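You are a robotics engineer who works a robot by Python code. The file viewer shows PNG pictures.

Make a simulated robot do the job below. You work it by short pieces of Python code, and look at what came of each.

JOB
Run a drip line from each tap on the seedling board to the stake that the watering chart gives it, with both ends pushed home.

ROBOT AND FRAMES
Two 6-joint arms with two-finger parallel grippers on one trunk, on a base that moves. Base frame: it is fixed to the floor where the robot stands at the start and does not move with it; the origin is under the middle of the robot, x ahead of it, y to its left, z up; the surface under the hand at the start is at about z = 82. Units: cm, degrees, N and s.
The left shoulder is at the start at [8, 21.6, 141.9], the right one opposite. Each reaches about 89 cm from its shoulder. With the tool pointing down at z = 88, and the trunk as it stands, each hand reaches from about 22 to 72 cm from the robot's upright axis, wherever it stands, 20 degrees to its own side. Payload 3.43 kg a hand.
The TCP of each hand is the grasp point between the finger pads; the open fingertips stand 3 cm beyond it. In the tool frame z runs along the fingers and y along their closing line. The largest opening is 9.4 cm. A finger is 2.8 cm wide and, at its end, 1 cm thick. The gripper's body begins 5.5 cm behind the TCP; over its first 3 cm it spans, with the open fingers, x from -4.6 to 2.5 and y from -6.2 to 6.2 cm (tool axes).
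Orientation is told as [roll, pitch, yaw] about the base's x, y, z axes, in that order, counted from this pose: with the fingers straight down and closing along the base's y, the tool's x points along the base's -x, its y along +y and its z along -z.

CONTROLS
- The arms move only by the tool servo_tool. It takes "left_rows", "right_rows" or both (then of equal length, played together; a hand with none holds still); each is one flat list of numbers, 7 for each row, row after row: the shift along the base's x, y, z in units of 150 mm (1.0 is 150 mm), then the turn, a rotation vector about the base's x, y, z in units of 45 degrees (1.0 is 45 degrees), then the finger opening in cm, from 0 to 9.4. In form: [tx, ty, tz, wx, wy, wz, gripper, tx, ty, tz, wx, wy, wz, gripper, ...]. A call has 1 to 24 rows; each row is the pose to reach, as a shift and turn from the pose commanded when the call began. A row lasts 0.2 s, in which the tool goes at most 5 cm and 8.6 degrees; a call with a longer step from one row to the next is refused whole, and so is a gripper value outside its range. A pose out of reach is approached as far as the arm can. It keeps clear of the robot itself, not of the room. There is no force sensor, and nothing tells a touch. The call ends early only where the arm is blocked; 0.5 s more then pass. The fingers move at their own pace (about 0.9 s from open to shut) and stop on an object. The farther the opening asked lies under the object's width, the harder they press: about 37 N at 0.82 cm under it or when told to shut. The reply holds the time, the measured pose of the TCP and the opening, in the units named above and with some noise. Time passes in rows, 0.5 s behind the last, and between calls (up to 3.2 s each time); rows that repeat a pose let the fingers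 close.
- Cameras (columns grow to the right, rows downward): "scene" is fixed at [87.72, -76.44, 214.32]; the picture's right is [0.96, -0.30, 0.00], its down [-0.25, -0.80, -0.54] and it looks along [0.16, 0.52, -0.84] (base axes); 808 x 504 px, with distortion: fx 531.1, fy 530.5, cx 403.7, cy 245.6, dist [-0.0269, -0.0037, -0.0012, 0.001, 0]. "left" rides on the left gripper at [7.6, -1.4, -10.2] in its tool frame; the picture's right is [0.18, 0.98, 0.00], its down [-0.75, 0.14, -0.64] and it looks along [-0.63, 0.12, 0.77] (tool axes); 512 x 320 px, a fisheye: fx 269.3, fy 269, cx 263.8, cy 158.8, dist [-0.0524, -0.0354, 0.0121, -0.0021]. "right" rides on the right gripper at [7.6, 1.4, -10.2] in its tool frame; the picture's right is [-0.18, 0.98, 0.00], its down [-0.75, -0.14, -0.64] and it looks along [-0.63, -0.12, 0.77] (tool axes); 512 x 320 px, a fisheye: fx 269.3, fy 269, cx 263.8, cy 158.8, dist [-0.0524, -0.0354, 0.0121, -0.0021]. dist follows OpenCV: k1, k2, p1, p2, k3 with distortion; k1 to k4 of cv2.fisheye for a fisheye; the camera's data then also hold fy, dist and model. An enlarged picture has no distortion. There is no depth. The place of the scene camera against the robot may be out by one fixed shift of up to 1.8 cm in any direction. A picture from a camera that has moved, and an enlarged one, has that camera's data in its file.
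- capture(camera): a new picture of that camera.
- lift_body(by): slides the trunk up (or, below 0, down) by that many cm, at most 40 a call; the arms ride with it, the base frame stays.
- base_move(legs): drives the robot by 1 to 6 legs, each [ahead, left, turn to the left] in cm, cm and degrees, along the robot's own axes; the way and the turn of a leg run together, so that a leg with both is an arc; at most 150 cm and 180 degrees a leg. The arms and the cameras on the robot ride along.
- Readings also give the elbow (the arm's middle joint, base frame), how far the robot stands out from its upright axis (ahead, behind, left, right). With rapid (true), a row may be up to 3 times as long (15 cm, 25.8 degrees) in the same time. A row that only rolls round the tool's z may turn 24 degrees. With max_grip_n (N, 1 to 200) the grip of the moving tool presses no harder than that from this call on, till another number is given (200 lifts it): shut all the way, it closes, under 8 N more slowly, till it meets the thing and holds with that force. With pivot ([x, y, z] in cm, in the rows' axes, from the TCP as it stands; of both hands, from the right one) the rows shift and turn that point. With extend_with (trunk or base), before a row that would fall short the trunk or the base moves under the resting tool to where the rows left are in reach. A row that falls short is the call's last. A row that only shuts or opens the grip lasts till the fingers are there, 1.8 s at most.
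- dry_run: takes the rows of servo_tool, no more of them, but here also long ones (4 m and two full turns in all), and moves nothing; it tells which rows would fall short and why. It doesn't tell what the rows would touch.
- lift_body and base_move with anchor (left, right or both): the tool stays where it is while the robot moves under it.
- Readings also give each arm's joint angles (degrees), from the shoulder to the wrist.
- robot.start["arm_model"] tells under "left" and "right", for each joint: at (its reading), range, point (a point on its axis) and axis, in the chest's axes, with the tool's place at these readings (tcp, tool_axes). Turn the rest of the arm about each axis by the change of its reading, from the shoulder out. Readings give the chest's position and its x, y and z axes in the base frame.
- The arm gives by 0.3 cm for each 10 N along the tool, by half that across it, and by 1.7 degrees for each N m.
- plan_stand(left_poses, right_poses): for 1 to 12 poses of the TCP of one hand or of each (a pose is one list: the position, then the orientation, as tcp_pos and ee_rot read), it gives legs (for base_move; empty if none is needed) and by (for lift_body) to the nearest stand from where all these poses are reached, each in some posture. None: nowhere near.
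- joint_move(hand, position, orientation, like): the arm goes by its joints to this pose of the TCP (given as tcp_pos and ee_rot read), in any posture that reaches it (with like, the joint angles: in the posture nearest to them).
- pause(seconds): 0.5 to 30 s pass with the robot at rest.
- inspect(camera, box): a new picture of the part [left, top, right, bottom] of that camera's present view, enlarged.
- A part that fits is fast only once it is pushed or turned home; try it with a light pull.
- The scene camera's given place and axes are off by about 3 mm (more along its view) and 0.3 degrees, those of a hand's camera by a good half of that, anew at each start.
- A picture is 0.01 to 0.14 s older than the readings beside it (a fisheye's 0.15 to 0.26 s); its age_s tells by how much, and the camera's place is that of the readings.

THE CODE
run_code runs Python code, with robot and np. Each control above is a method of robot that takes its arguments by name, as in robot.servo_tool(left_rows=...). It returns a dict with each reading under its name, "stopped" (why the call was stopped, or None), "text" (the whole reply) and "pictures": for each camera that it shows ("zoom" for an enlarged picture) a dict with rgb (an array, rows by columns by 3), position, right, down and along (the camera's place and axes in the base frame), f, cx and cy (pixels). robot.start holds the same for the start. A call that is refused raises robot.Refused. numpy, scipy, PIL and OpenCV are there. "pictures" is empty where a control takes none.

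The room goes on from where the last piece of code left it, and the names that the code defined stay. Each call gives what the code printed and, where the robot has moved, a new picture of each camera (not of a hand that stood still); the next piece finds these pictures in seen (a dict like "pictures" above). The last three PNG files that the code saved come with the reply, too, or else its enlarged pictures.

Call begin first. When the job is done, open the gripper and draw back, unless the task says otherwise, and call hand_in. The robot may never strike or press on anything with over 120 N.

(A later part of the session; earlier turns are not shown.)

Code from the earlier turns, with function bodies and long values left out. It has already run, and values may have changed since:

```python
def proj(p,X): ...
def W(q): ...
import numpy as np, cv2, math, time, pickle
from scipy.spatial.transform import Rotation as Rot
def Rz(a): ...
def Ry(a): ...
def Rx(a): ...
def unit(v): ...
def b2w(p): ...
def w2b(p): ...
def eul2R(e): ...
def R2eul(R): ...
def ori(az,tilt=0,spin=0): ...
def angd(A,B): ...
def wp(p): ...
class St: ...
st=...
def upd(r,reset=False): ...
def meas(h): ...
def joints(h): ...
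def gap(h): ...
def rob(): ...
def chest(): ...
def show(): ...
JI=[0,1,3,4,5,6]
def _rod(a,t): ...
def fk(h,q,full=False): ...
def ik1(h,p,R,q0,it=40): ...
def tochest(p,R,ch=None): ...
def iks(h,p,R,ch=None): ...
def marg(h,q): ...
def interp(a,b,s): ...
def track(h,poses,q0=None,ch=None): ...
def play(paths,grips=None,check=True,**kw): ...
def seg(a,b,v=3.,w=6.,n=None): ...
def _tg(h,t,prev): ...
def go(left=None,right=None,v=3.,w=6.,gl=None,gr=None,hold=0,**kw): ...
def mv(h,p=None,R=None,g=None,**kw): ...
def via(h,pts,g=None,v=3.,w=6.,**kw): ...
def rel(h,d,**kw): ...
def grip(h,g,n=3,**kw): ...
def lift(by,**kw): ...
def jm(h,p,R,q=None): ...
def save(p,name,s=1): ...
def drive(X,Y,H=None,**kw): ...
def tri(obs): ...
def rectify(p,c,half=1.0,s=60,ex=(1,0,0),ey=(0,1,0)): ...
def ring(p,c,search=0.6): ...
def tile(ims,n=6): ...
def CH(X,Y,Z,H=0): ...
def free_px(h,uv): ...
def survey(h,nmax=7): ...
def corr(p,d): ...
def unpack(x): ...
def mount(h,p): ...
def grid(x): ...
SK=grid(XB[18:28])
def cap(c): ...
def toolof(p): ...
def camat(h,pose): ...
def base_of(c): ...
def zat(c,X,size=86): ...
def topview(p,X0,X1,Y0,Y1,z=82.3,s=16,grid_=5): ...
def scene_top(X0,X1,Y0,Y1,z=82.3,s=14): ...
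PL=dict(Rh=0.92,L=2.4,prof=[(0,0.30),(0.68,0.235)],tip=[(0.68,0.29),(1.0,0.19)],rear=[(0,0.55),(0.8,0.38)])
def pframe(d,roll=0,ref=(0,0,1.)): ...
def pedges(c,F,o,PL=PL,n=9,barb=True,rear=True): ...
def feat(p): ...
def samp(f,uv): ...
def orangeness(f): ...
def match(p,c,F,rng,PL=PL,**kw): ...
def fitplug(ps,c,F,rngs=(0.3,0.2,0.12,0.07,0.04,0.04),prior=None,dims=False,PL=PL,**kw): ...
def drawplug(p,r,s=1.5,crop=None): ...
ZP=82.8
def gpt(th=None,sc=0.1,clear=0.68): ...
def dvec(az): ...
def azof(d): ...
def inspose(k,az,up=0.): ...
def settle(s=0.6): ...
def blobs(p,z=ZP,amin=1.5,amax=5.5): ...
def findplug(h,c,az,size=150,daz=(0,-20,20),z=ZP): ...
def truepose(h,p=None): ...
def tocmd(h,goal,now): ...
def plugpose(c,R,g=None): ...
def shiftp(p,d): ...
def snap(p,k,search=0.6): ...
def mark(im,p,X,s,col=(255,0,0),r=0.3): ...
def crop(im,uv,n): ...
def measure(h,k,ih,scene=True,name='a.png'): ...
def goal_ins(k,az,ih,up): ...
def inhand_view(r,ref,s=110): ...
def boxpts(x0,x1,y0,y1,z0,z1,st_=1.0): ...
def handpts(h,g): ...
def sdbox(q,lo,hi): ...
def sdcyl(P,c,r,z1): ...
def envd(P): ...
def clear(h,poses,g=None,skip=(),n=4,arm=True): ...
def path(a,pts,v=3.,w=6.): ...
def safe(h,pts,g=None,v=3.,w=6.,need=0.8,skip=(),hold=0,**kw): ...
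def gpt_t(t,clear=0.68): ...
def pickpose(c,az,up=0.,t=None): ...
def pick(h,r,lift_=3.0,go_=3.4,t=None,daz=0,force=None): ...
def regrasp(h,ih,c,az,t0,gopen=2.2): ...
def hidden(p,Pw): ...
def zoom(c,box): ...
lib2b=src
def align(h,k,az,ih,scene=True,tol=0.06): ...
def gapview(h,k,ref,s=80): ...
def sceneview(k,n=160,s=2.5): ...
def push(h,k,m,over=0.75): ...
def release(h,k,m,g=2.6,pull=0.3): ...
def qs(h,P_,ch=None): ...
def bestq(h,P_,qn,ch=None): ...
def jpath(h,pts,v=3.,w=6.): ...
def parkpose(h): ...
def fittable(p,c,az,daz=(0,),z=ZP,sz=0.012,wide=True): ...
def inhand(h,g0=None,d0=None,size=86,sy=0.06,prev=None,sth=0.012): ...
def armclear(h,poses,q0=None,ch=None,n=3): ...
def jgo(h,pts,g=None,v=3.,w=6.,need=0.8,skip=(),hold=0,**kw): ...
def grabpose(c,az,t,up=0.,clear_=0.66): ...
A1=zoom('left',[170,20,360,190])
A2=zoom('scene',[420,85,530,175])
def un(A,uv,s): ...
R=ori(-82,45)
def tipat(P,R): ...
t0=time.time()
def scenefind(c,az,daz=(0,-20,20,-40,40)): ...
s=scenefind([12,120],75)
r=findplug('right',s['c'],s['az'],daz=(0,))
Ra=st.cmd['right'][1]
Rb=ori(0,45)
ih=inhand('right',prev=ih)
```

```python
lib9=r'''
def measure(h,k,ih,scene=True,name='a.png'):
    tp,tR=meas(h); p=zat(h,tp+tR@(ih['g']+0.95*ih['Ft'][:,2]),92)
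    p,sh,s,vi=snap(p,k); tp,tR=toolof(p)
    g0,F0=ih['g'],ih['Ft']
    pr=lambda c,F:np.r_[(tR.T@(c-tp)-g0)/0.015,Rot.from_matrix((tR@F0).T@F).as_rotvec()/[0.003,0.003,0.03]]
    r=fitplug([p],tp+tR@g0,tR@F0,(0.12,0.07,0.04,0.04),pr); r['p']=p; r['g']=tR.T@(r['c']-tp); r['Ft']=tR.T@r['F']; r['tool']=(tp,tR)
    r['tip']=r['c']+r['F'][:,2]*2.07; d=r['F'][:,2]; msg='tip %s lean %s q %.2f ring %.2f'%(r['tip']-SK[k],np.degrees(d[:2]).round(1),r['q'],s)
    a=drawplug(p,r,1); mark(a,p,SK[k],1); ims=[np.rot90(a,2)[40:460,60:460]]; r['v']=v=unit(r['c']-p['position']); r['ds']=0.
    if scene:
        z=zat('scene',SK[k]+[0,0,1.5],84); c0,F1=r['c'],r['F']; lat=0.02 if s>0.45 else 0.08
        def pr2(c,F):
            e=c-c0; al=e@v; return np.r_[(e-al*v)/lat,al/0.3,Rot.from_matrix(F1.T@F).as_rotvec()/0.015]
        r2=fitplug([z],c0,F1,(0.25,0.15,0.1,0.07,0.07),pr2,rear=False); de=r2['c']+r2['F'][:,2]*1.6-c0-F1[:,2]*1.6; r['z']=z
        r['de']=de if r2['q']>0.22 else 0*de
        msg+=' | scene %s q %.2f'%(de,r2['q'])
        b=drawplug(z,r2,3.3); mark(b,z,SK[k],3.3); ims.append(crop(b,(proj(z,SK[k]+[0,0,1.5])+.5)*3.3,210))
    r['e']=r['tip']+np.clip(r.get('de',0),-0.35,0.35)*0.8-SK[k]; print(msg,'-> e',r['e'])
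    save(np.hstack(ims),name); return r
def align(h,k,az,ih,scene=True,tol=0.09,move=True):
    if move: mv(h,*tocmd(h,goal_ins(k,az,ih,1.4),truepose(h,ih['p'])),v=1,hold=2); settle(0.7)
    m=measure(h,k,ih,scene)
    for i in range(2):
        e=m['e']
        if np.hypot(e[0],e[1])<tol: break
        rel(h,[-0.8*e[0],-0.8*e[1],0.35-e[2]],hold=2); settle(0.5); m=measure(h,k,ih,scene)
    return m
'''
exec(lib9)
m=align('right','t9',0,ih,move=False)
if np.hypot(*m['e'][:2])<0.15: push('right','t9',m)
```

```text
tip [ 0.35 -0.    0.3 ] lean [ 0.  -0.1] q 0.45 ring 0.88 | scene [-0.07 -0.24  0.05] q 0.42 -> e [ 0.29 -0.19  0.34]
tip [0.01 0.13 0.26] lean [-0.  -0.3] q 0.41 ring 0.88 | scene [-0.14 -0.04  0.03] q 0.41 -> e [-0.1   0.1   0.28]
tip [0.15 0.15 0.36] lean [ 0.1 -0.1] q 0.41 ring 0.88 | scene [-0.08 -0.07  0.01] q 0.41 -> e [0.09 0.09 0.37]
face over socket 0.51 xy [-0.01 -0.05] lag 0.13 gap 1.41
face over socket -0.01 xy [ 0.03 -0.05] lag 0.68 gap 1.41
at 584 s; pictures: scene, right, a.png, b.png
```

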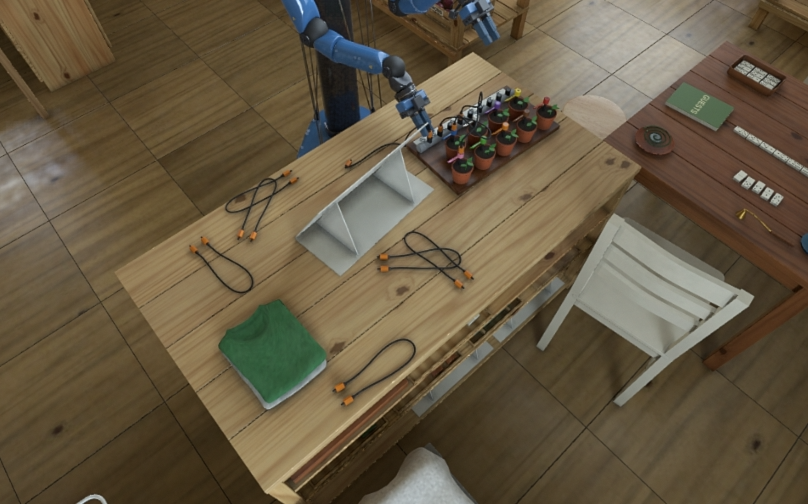

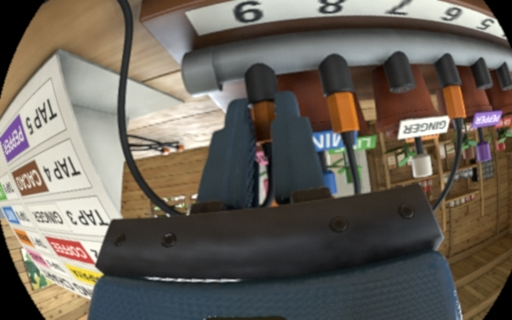

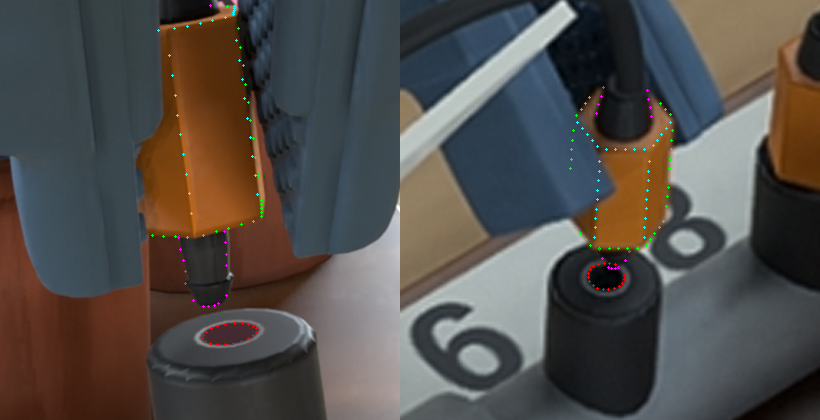

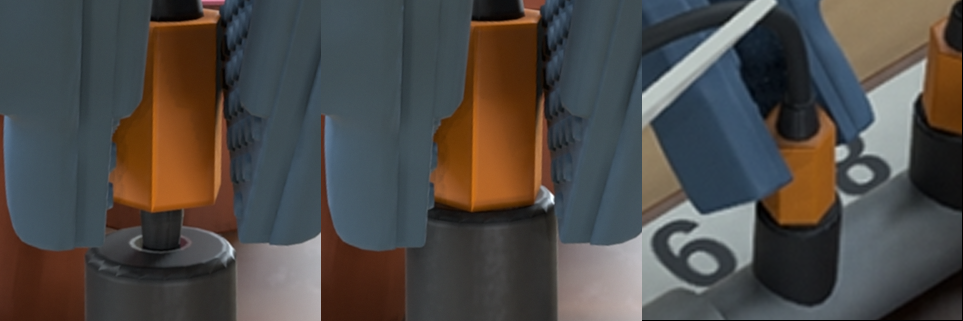

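```python
lib2c=lib2b.replace("""            r+=list(x[:3]/1.0)""","""            r=np.array(r); r=list(np.sign(r)*np.sqrt(np.log1p(r**2)))
            r+=list(x[:3]/1.0)""").replace("loss='cauchy',","").replace("(1/(1+so.fun[:nm]**2)).sum()","np.exp(-so.fun[:nm]**2).sum()")
_keep=(inhand,dict(PL)); exec(lib2c.replace("PL=dict(Rh=0.795,L=2.19,prof=[(0,0.265),(0.68,0.225)],tip=[(0.70,0.255),(0.96,0.175)]","PL=dict(Rh=0.803,L=2.21,prof=[(0,0.267),(0.685,0.227)],tip=[(0.705,0.257),(0.965,0.176)]")); inhand=_keep[0]
release('right','t9',m,g=2.6)
R=st.cmd['right'][1]; rel('right',-R[:,2]*5,v=1.5); rel('right',[-5,0,6])
jgo('right',[([5,80,106],ori(-20,48)),parkpose('right')]); settle(0.5)
save(scene_top(0,30,66,108,s=18),'b.png')
```

```text
face over socket -0.09 xy [-0.1  -0.02] lag 0.05 gap 1.41
face over socket -0.02 xy [0.03 0.  ] lag -0.24 gap 1.41
face over socket -0.25 xy [-0.08  0.01] lag -0.12 gap 2.6
at 595 s; pictures: scene, right, a.png, b.png
```

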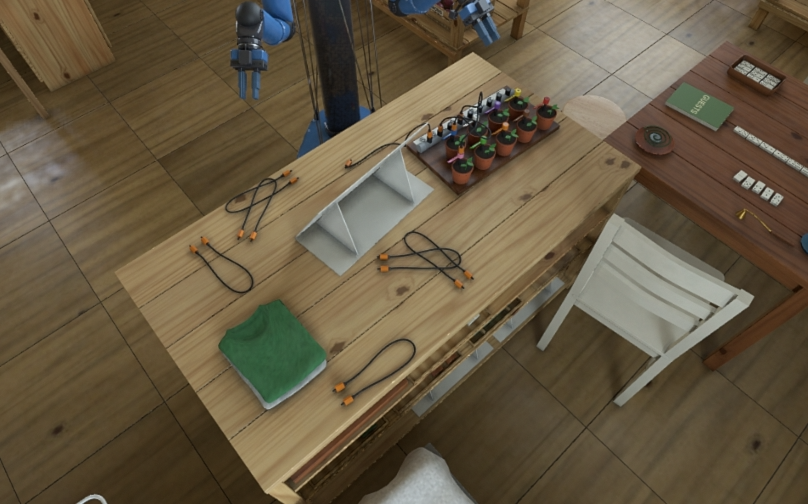

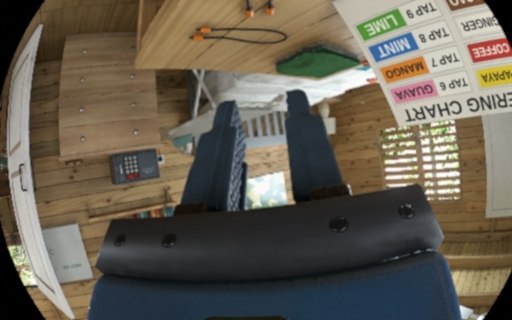

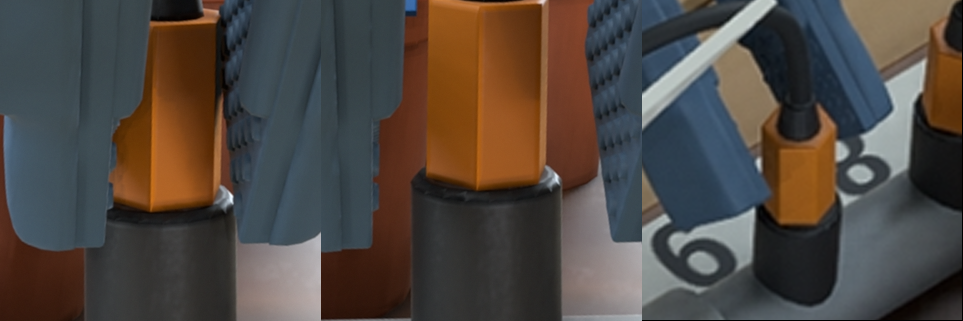

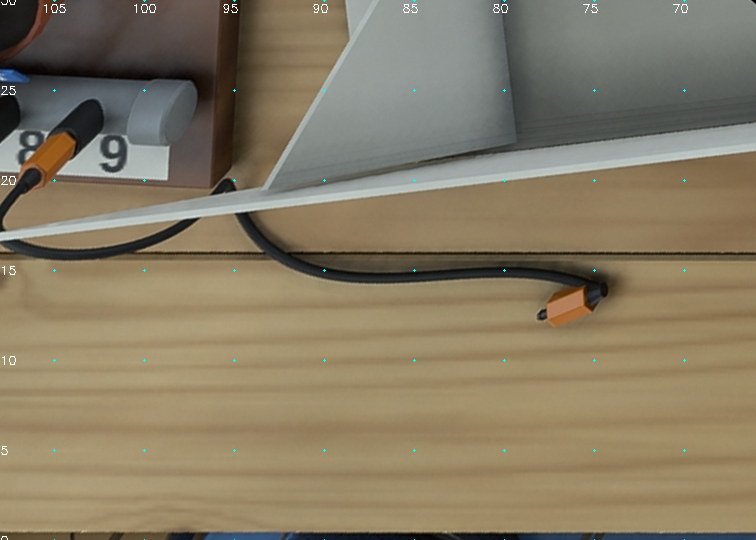

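```python
def tubepose(c,azt,up=0.,t=0,clear_=0.1):
    """top-down pinch of a tube lying at c; azt = the tube's direction, the camera is on the side opposite to azt"""
    R=ori(azt,t,0); return np.array([c[0],c[1],82+clear_+1.4*abs(math.sin(math.radians(t)))+up])-R@[0,0,3],R
jgo('right',[([6,76,100],ori(0,25)),tubepose([14.5,82],80,4)],g=3.4,hold=2); settle()
A=zat('right',[14,78,82.5],150); save(topview(A,8,20,71,86,82.4,50,1),'a.png')
```

```text
at 602 s; pictures: scene, right, a.png
```

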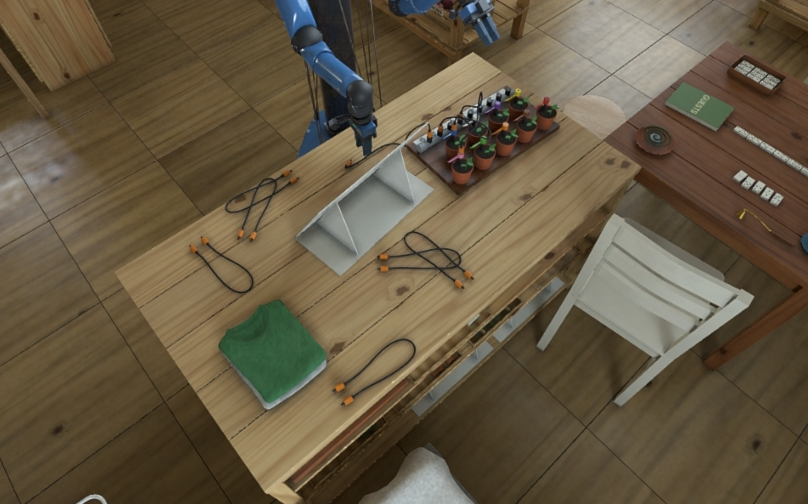

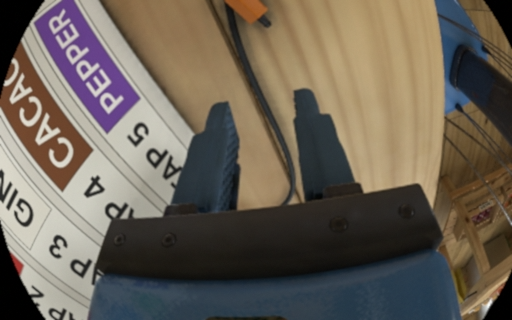

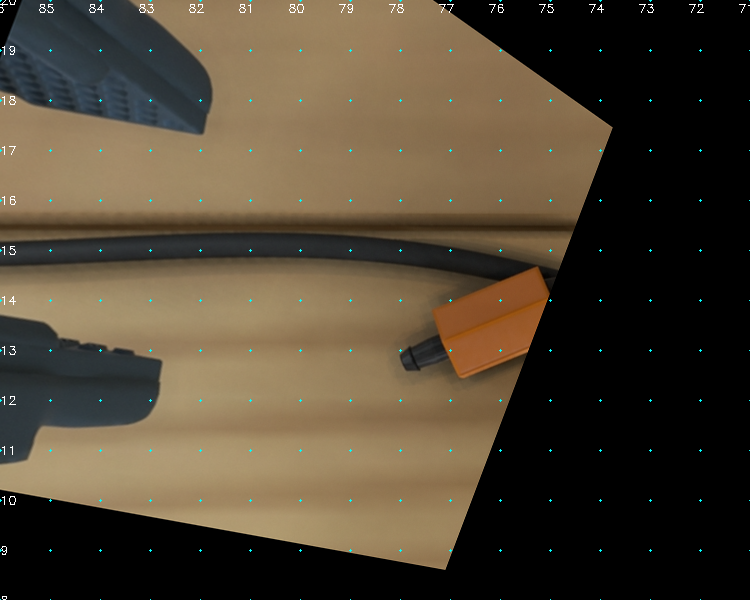

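```python
now=truepose('right',A)
mv('right',*tocmd('right',tubepose([15.05,81.8],90,0.8),now),g=2.4,hold=1); settle(0.5)
p=cap('right'); mv('right',*tocmd('right',tubepose([15.05,81.8],90,0.0),truepose('right',p)),v=0.5,hold=1)
grip('right',0.0,n=1); settle(0.5); print(gap('right'))
rel('right',[-3,6,0.5],v=1); settle(0.5); save(scene_top(0,30,66,108,s=14),'a.png')
rel('right',[0,2,7],v=1.5); settle(1); save(zat('scene',meas('right')[0],110),'b.png')
```

```text
0.41
at 611 s; pictures: scene, right, a.png, b.png
```

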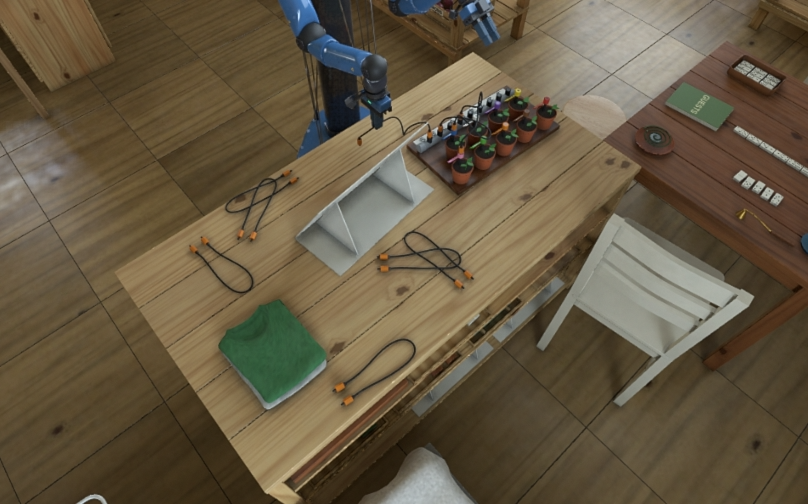

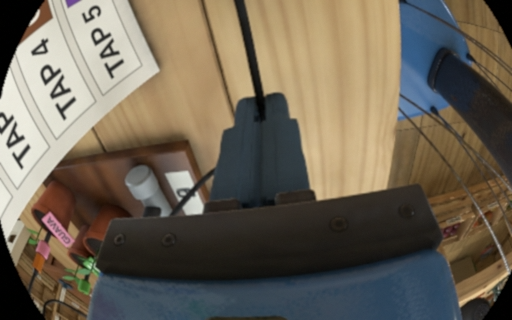

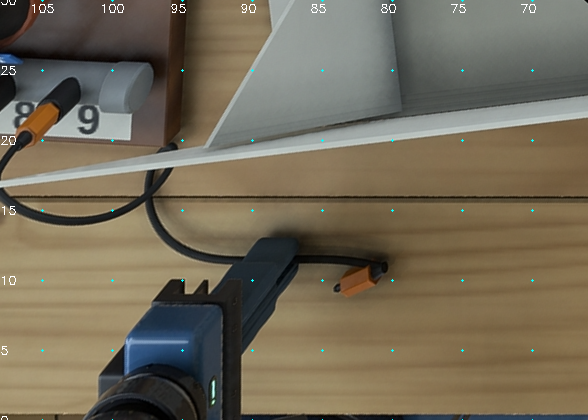

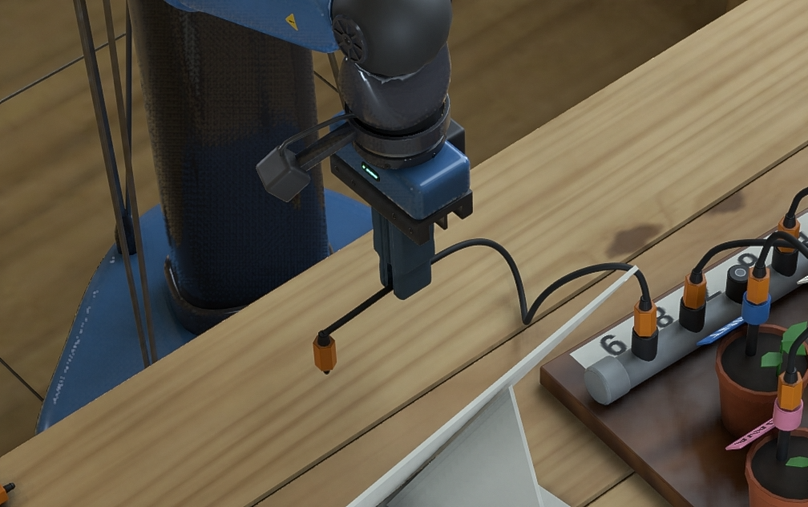

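```python
rel('right',[0,-8,-2.8],v=1.5); settle(1)
rel('right',[0,2.5,-2.5],v=0.7); rel('right',[0,2.5,-1.9],v=0.7); settle(0.5)
grip('right',2.4,n=1); rel('right',[0,0,6]); jgo('right',[([5,76,104],ori(-10,40)),parkpose('right')]); settle(0.5)
save(scene_top(0,30,66,108,s=14),'a.png')
```

```text
at 626 s; pictures: scene, right, a.png
```

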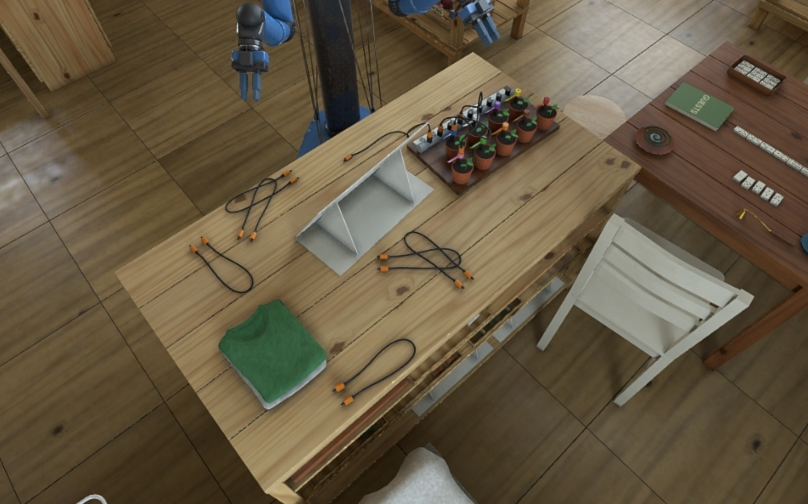

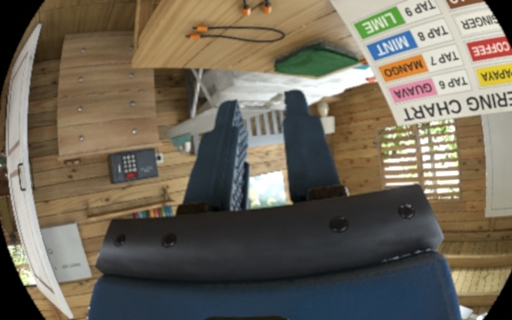

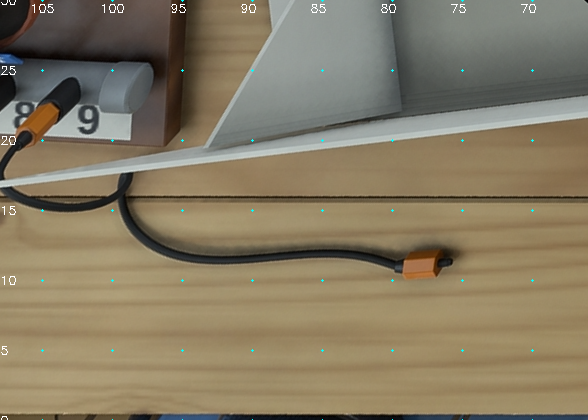

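```python
s=scenefind([11.3,77.7],-82); print(qs('left',pickpose(s['c'],s['az']-8)))
jgo('left',[([12,120,106],ori(-40,42)),([11,96,98],ori(-75,35,-150)),pickpose(s['c'],s['az']-8,3.5)],g=3.4,hold=2); settle()
r=findplug('left',s['c'],s['az'],daz=(0,)); r['c'][2]=ZP
ih=pick('left',r,daz=-5)
Ra=st.cmd['left'][1]
jgo('left',[plugpose([11,82,92],Ra),plugpose([14,92,104],ori(-35,45)),plugpose([22,101,112],ori(-40,45))],v=2,w=5); settle(1)
ih=inhand('left',prev=ih)
save(zoom('scene',[340,30,560,200]),'b.png')
```

```text
scene plug [11.54 77.57 82.8 ] -85.8 dz 0.0 q 0.64
[[-24, 22, 64, 38, -58, 120]]
plug [11.43 77.67 82.79] az -85.6 dz 0.03 q 0.61
up 0.9 plug [11.45 77.54 82.79] -85.5 q 0.54 in tool [-1.26  0.11  3.59] z cam/reading 86.22 86.22
up 0.0 plug [11.45 77.63 82.78] -85.5 q 0.6 in tool [-0.48 -0.03  3.08] z cam/reading 85.3 85.08
in hand [-0.53  0.05  3.1 ] theta 44.3 side 0.2 q 0.55 gap 1.44
in hand [-0.49  0.04  3.02] theta 43.9 side -0.3 q 0.5 gap 1.45
at 651 s; pictures: scene, left, b.png
```

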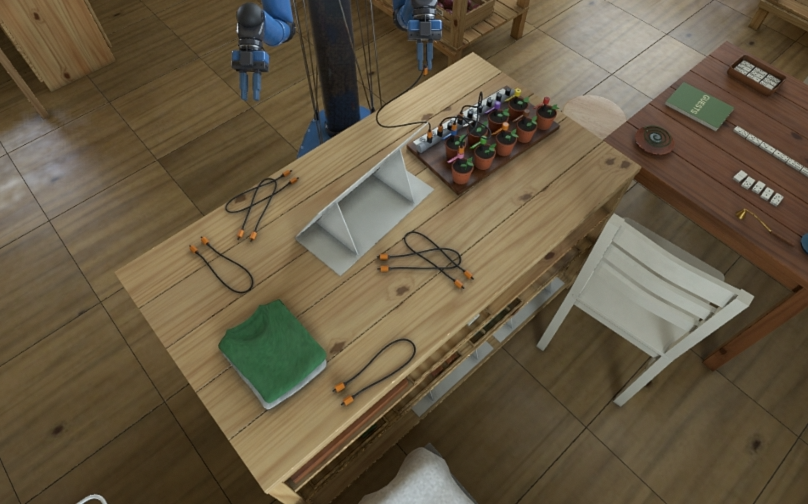

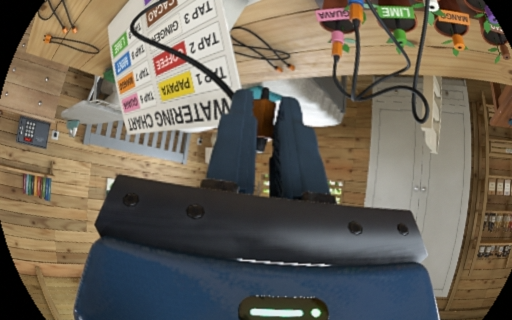

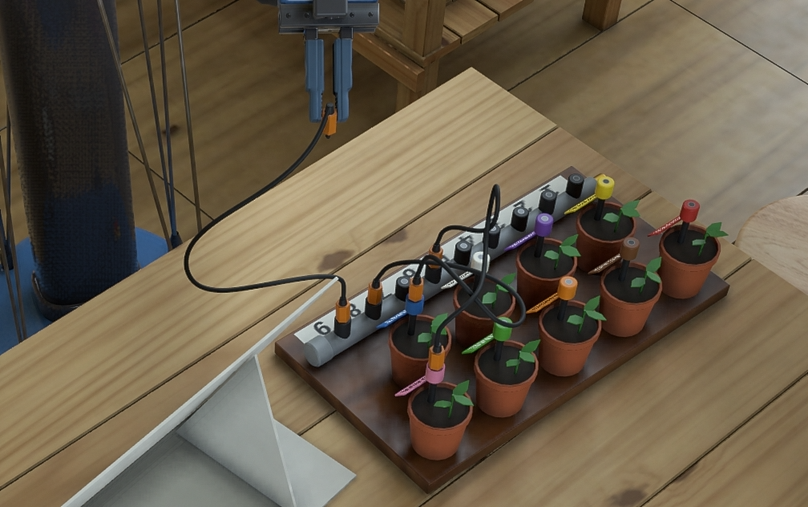

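```python
z=zat('scene',ih['c'],84); a=crop(cv2.resize(z['rgb'],None,fx=2.5,fy=2.5,interpolation=cv2.INTER_CUBIC),proj(z,ih['c'])*2.5,256)
b=np.rot90(zoom('left',[200,70,330,200])['rgb'],2)
save(np.hstack([a,b]),'a.png')
```

```text
at 651 s; pictures: a.png
```

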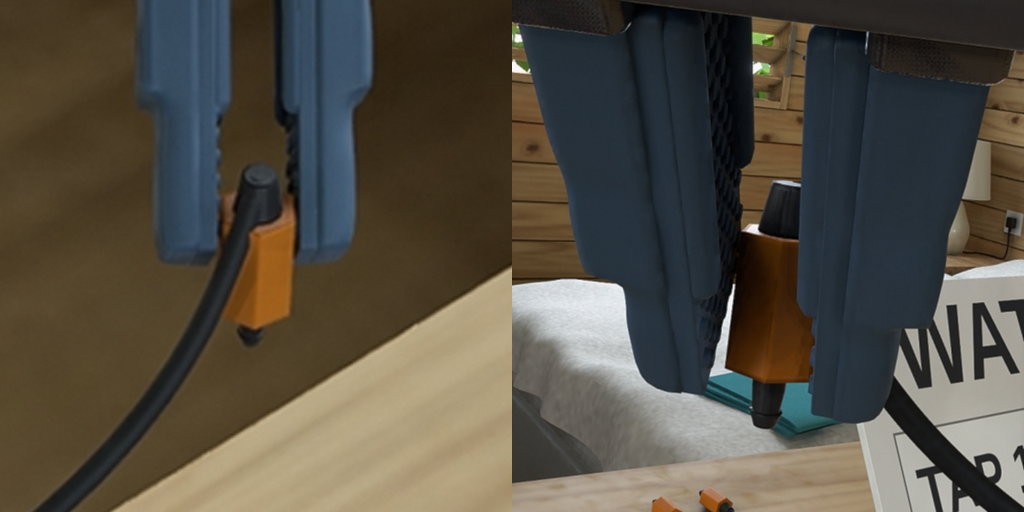

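```python
jgo('left',[plugpose([33,102,112.5],ori(-42,45)),plugpose([44,105,111],ori(-55,45))],v=1.5,w=4); settle(0.5)
save(zoom('scene',[380,50,580,190]),'a.png')
jgo('left',[plugpose([45,114,106],ori(-75,45)),plugpose([44,118,100],ori(-78,45)),plugpose([42.5,115.5,97.6],ori(-78,45))],v=1.5,w=4); settle(0.7)
save(zoom('scene',[400,70,560,190]),'b.png'); print(joints('left'))
```

```text
[ 25.1  44.5   0.   50.3  44.6 -87.2 -80.4]
at 659 s; pictures: scene, left, a.png, b.png
```

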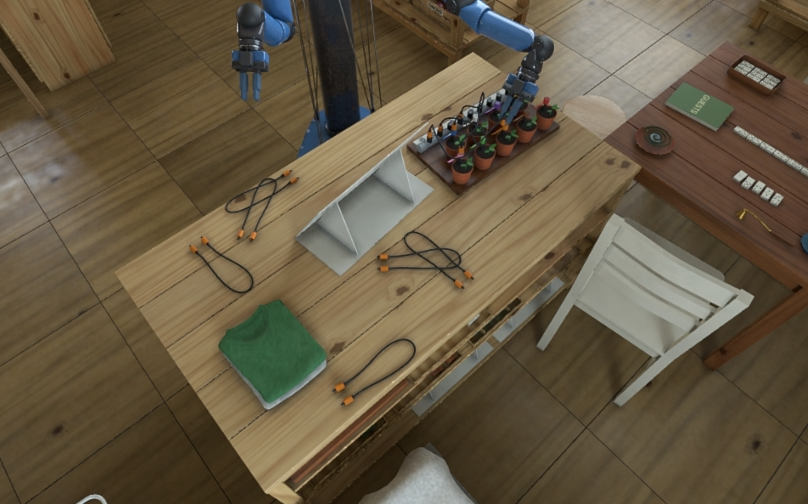

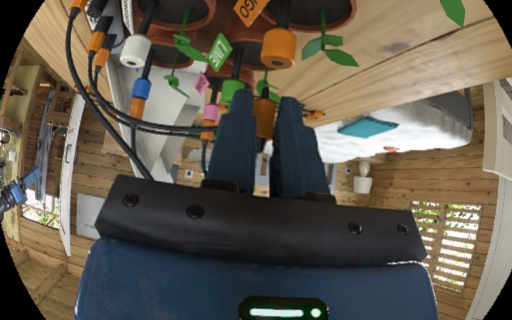

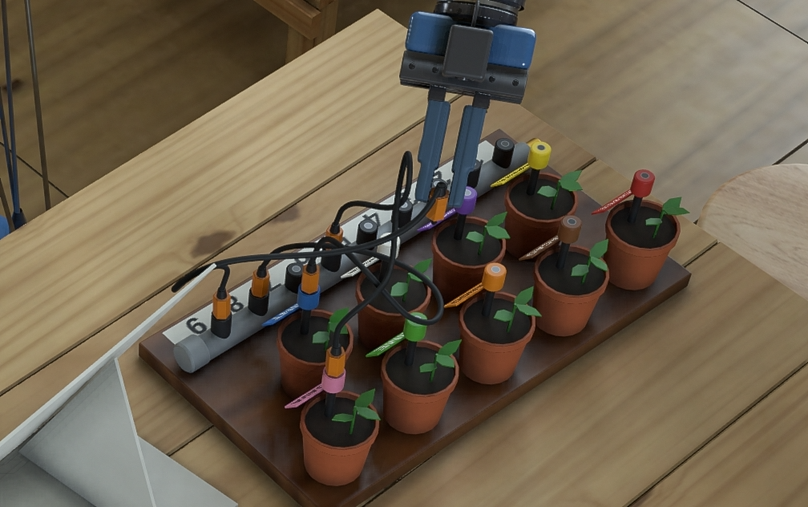

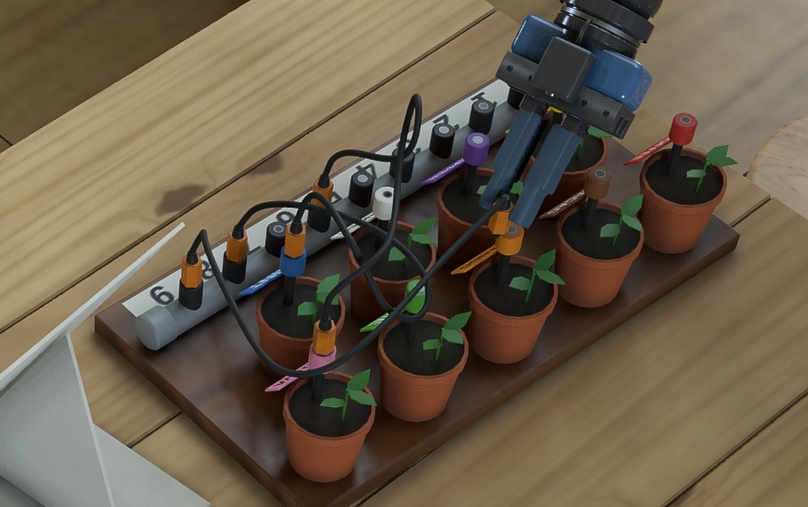

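```python
ih=inhand('left',prev=ih)
G=tocmd('left',goal_ins('green',-78,ih,1.5),truepose('left',ih['p']))
safe('left',[(G[0]+[0.8,5,0],G[1]),G],v=1,hold=2,need=0.5); settle(0.7)
m=measure('left','green',ih); save(zoom('scene',[430,105,520,175]),'b.png')
```

```text
in hand [-0.52  0.02  3.09] theta 44.2 side 0.3 q 0.43 gap 1.44
tip [ 0.1  -0.15  0.63] lean [ 0.2 -0. ] q 0.43 ring 0.81 | scene [-0.03  0.16  0.03] q 0.37 -> e [ 0.08 -0.02  0.65]
at 663 s; pictures: scene, left, a.png, b.png
```

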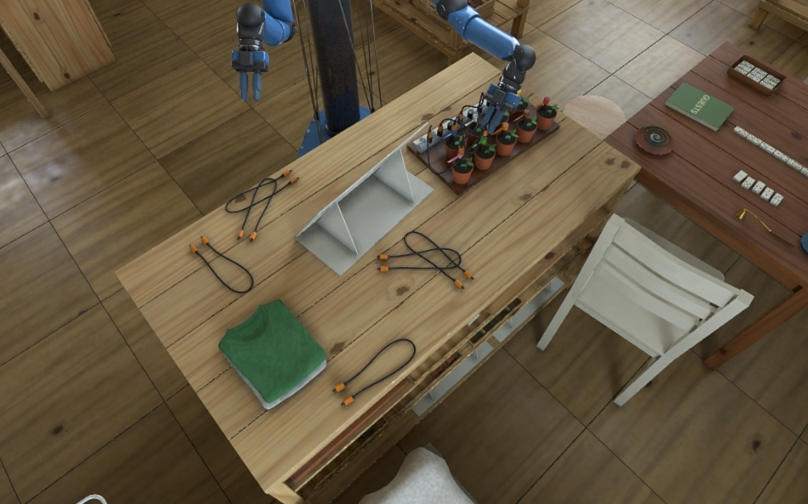

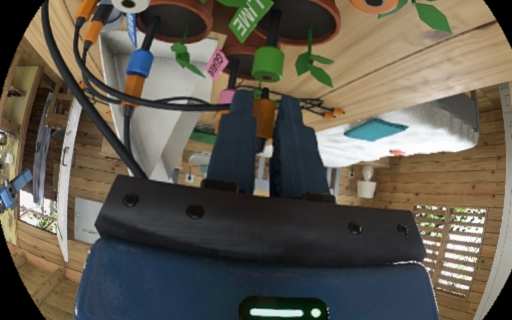

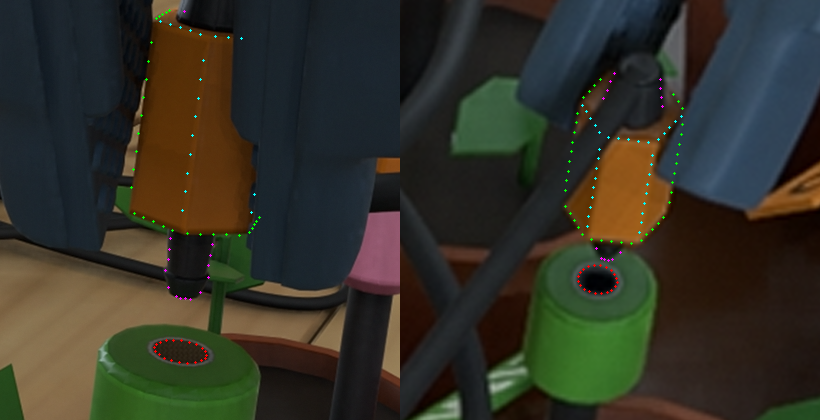

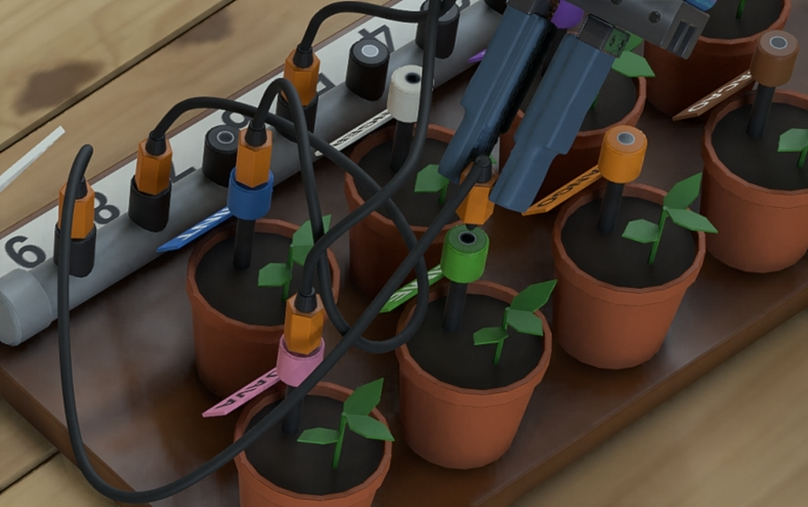

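```python
e=m['e']; rel('left',[-e[0],-e[1],0.35-e[2]],hold=2); settle(0.5)
m=align('left','green',-78,ih,move=False)
if np.hypot(*m['e'][:2])<0.15: push('left','green',m)
```

```text
tip [ 0.11 -0.07  0.44] lean [0.2 0. ] q 0.46 ring 0.75 | scene [ 0.    0.04 -0.  ] q 0.45 -> e [ 0.11 -0.04  0.44]
tip [-0.02  0.01  0.26] lean [0.3 0.1] q 0.44 ring 0.78 | scene [-0.01  0.1   0.01] q 0.44 -> e [-0.03  0.09  0.27]
tip [-0.02  0.    0.27] lean [0.3 0.1] q 0.42 ring 0.79 | scene [-0.01  0.1   0.01] q 0.43 -> e [-0.02  0.08  0.28]
face over socket 0.73 xy [ 0.08 -0.04] lag 0.05 gap 1.44
face over socket -0.09 xy [ 0.03 -0.14] lag 0.56 gap 1.44
at 671 s; pictures: scene, left, a.png, b.png
```

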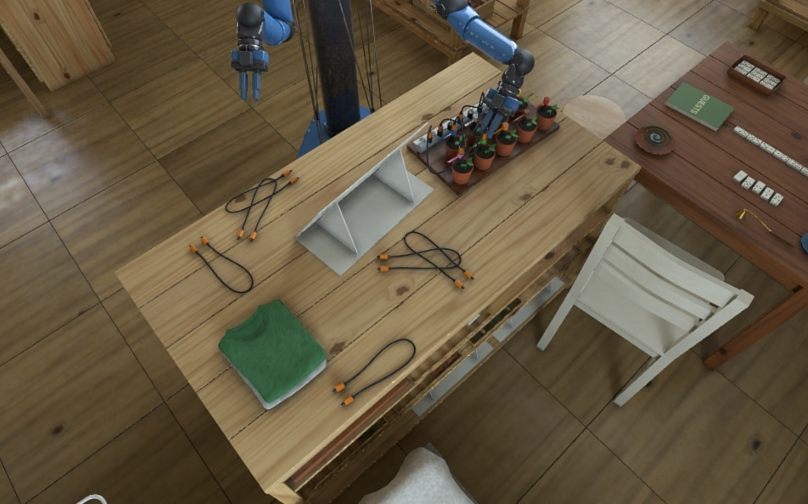

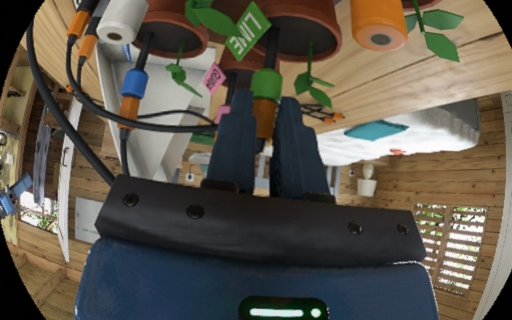

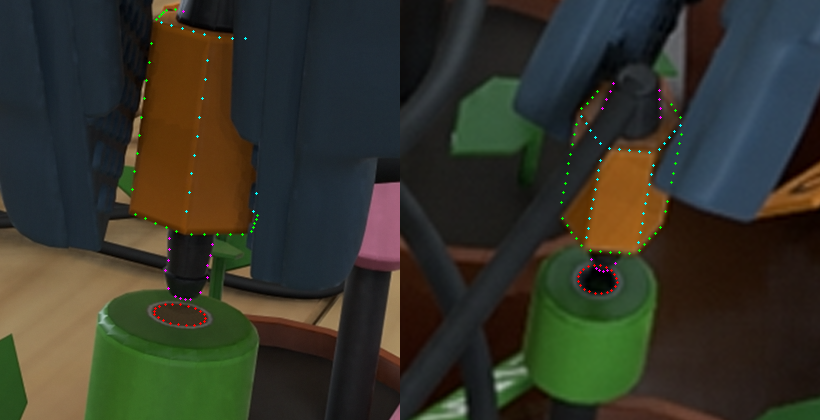

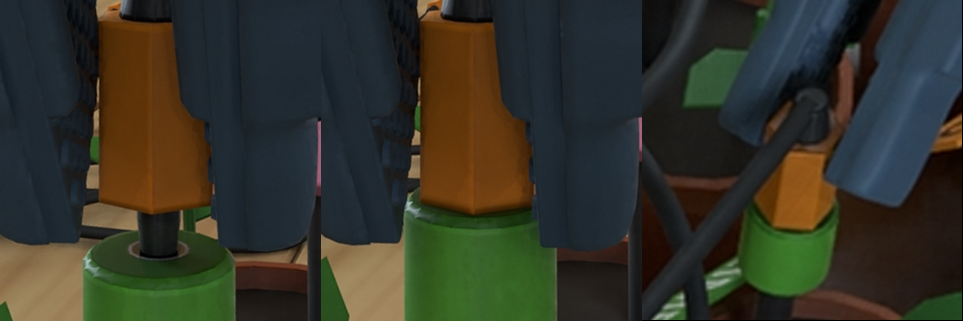

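```python
release('left','green',m,g=2.6)
R=st.cmd['left'][1]; rel('left',-R[:,2]*5,v=1.5); jgo('left',[([40,128,103],ori(-80,40))],g=9); settle(0.5)
A1=zoom('left',[150,20,350,190]); A2=zoom('scene',[412,85,530,185])
save(np.hstack([np.rot90(A1['rgb'],2)[:507],A2['rgb'][:507,100:720]]),'b.png')
jgo('left',[([36,136,106],ori(-60,45)),([24,142,109],ori(-15,50)),parkpose('left')])
```

```text
face over socket -0.04 xy [ 0.05 -0.05] lag -0.06 gap 1.44
face over socket -0.01 xy [ 0.03 -0.14] lag -0.37 gap 1.44
face over socket 0.00 xy [-0.04 -0.14] lag -0.04 gap 2.64
at 684 s; pictures: scene, left, a.png, b.png
```

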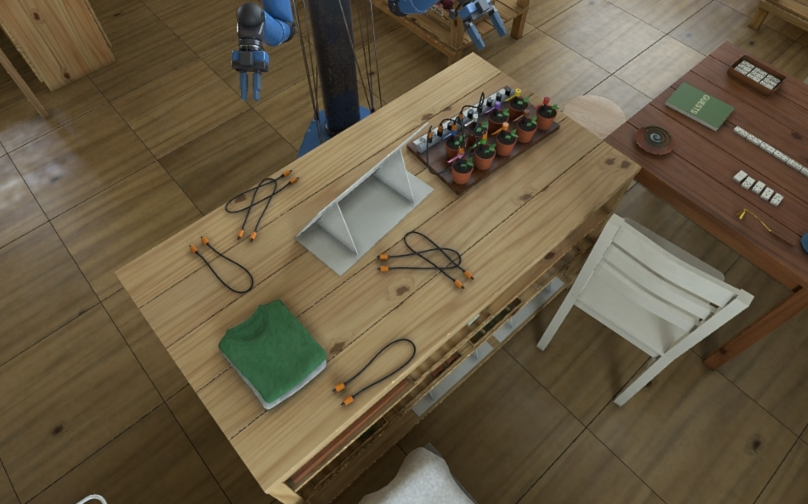

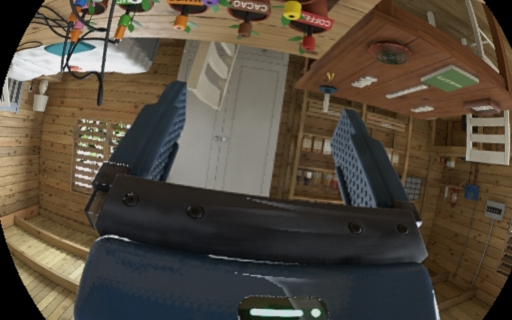

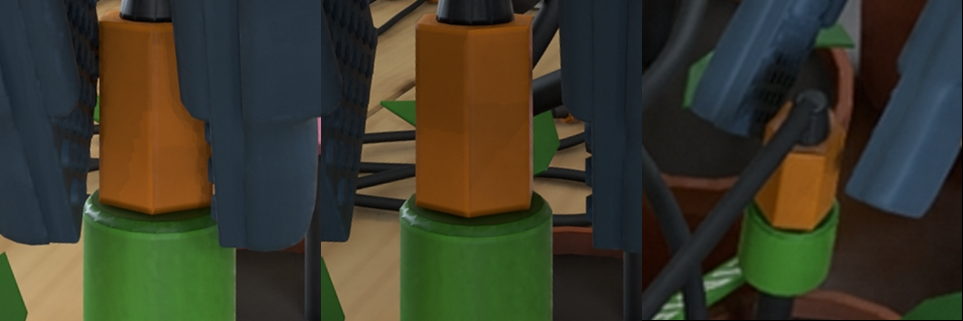

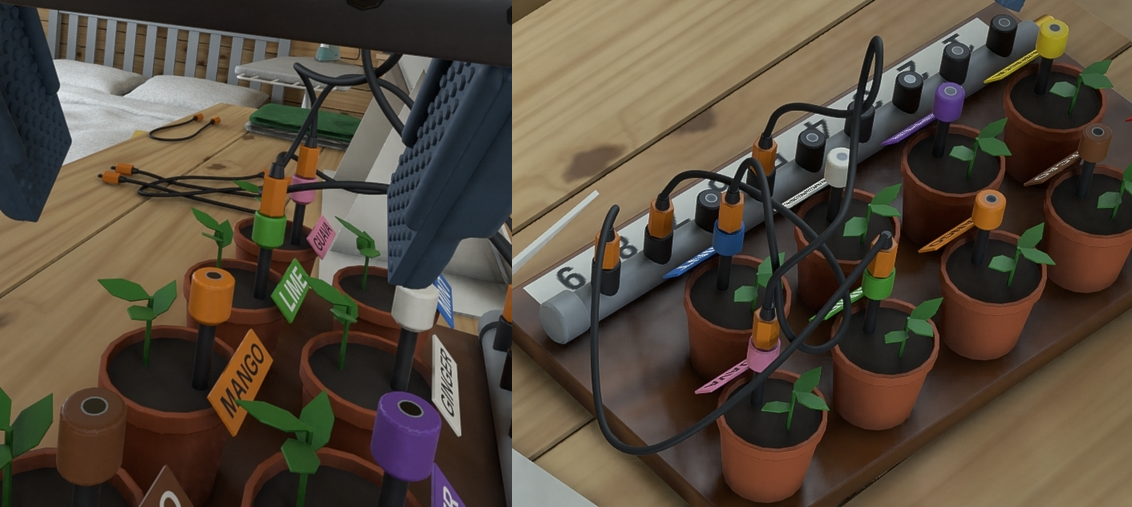

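```python
for n_ in ('lib2c','lib3','lib4','lib5','lib6','lib7','lib8','lib9'): open(n_+'.py','w').write(globals()[n_])
lift(146-chest()[0][2])
drive(-38,112); drive(-38,112,0); drive(-38,58); settle(2); upd(st.r,True)
jgo('right',[([8,40,104],ori(0,25)),([6,48,92],ori(0,5))],g=9); settle(0.7)
A=zat('right',[5,47,82.3],230); save(topview(A,-1,14,36,60,82.4,40,5),'a.png')
```

```text
at 699 s; pictures: scene, right, left, a.png
```

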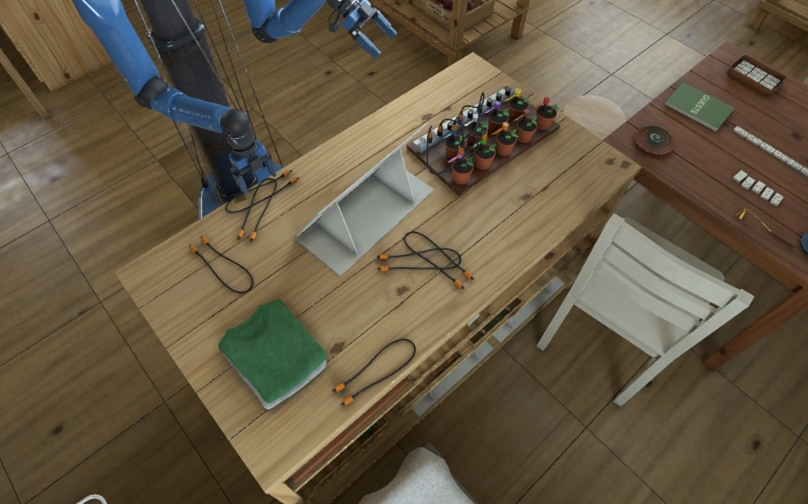

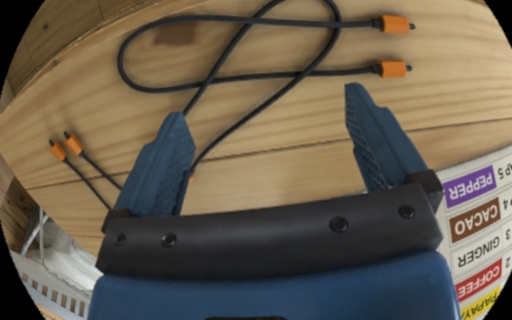

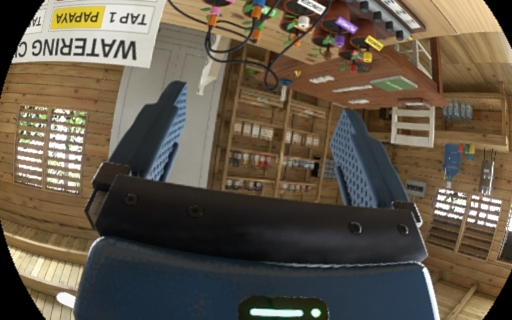

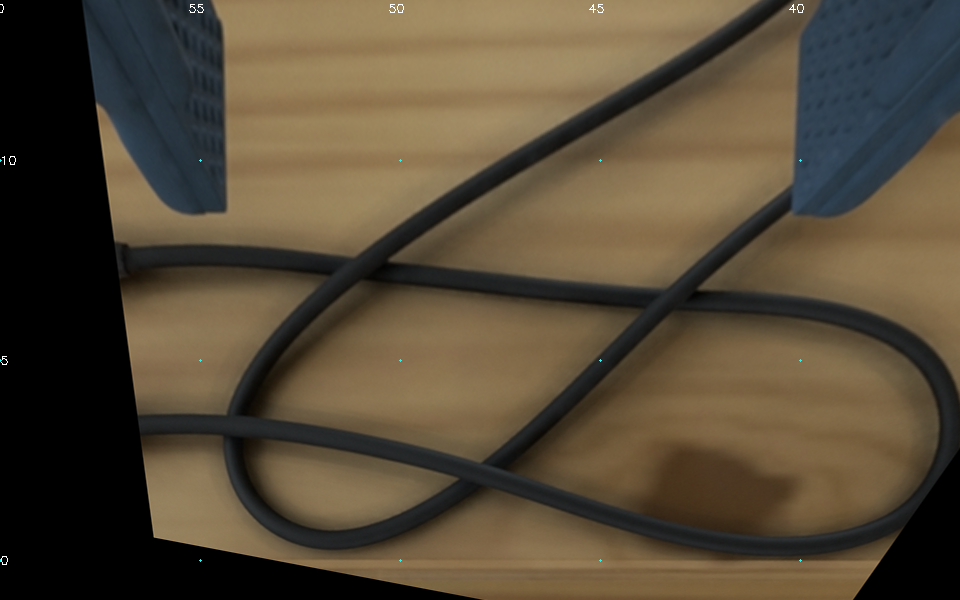

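```python
rel('right',[2,0,6])
s=scenefind([13.3,34.8],-52); print(qs('right',pickpose(s['c'],s['az'])))
jgo('right',[([11,40,96],ori(-45,30,-110)),pickpose(s['c'],s['az'],3.5)],g=3.4,hold=2); settle()
r=findplug('right',s['c'],s['az'],daz=(0,)); r['c'][2]=ZP
ih=pick('right',r)
Ra=st.cmd['right'][1]
jgo('right',[plugpose([19,27.5,89],Ra),plugpose([22,24,98],Ra)],v=1.2); settle(0.5)
save(zoom('scene',[150,130,350,300]),'a.png'); print(joints('right'))
```

```text
scene plug [13.7  34.65 82.8 ] -51.4 dz 0.02 q 0.73
[[-19, 3, 76, -46, -68, -96]]
plug [13.75 34.63 82.81] az -52.7 dz 0.02 q 0.65
up 0.9 plug [13.73 34.74 82.8 ] -52.6 q 0.56 in tool [-1.03 -0.02  3.49] z cam/reading 85.99 86.11
up 0.0 plug [13.77 34.76 82.8 ] -52.6 q 0.56 in tool [-0.59 -0.03  3.09] z cam/reading 85.4 85.47
in hand [-0.48  0.04  2.98] theta 44.9 side 1.8 q 0.46 gap 1.27
[  -1.5   11.5    0.    92.   -36.4  -76.3 -125.6]
at 716 s; pictures: scene, right, a.png
```

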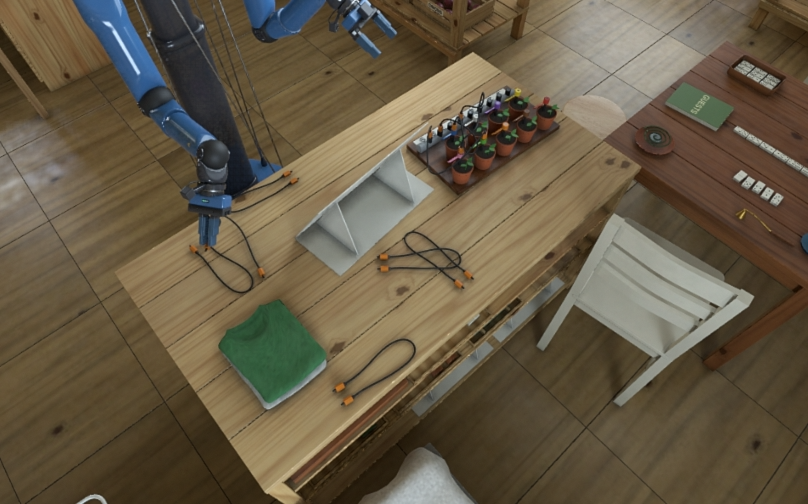

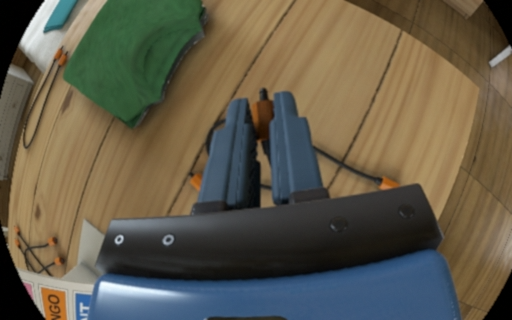

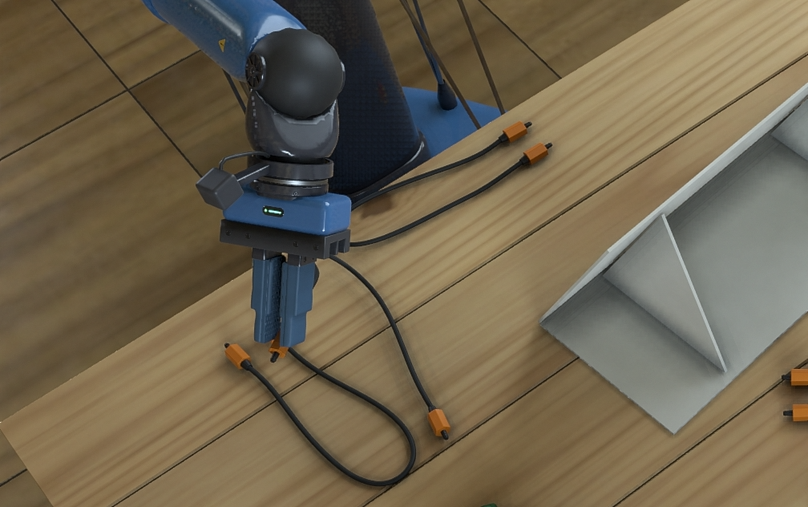

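```python
lift(149-chest()[0][2]); settle(0.5); upd(st.r,True)
for sp in (-120,120): print(sp,qs('right',(np.array([24,30,136.]),ori(-8,72,sp))))
def near_ori(h,p,cands):
    q=joints(h)[JI]; best=None
    for R in cands:
        try: q2=bestq(h,(np.array(p,float),R),q)
        except RuntimeError: continue
        if best is None or abs(q2-q).sum()<best[0]: best=(abs(q2-q).sum(),R)
    return np.array(p,float),best[1]
jgo('right',[near_ori('right',[24,28,118],[ori(-25,60,s_) for s_ in (-140,140)]),near_ori('right',[22,32,138],[ori(-8,75,s_) for s_ in (-120,120)])],v=2); settle(1)
print(joints('right'))
drive(-46,58); settle(1); upd(st.r,True); save(zoom('scene',[100,20,360,260]),'a.png')
```

```text
-120 [[5, 21, 130, -3, -79, -119]]
120 [[5, 21, 130, -3, -79, 121]]
[   2.4   20.1    0.   135.4   -5.1  -80.4 -117.7]
at 728 s; pictures: scene, right, left, a.png
```

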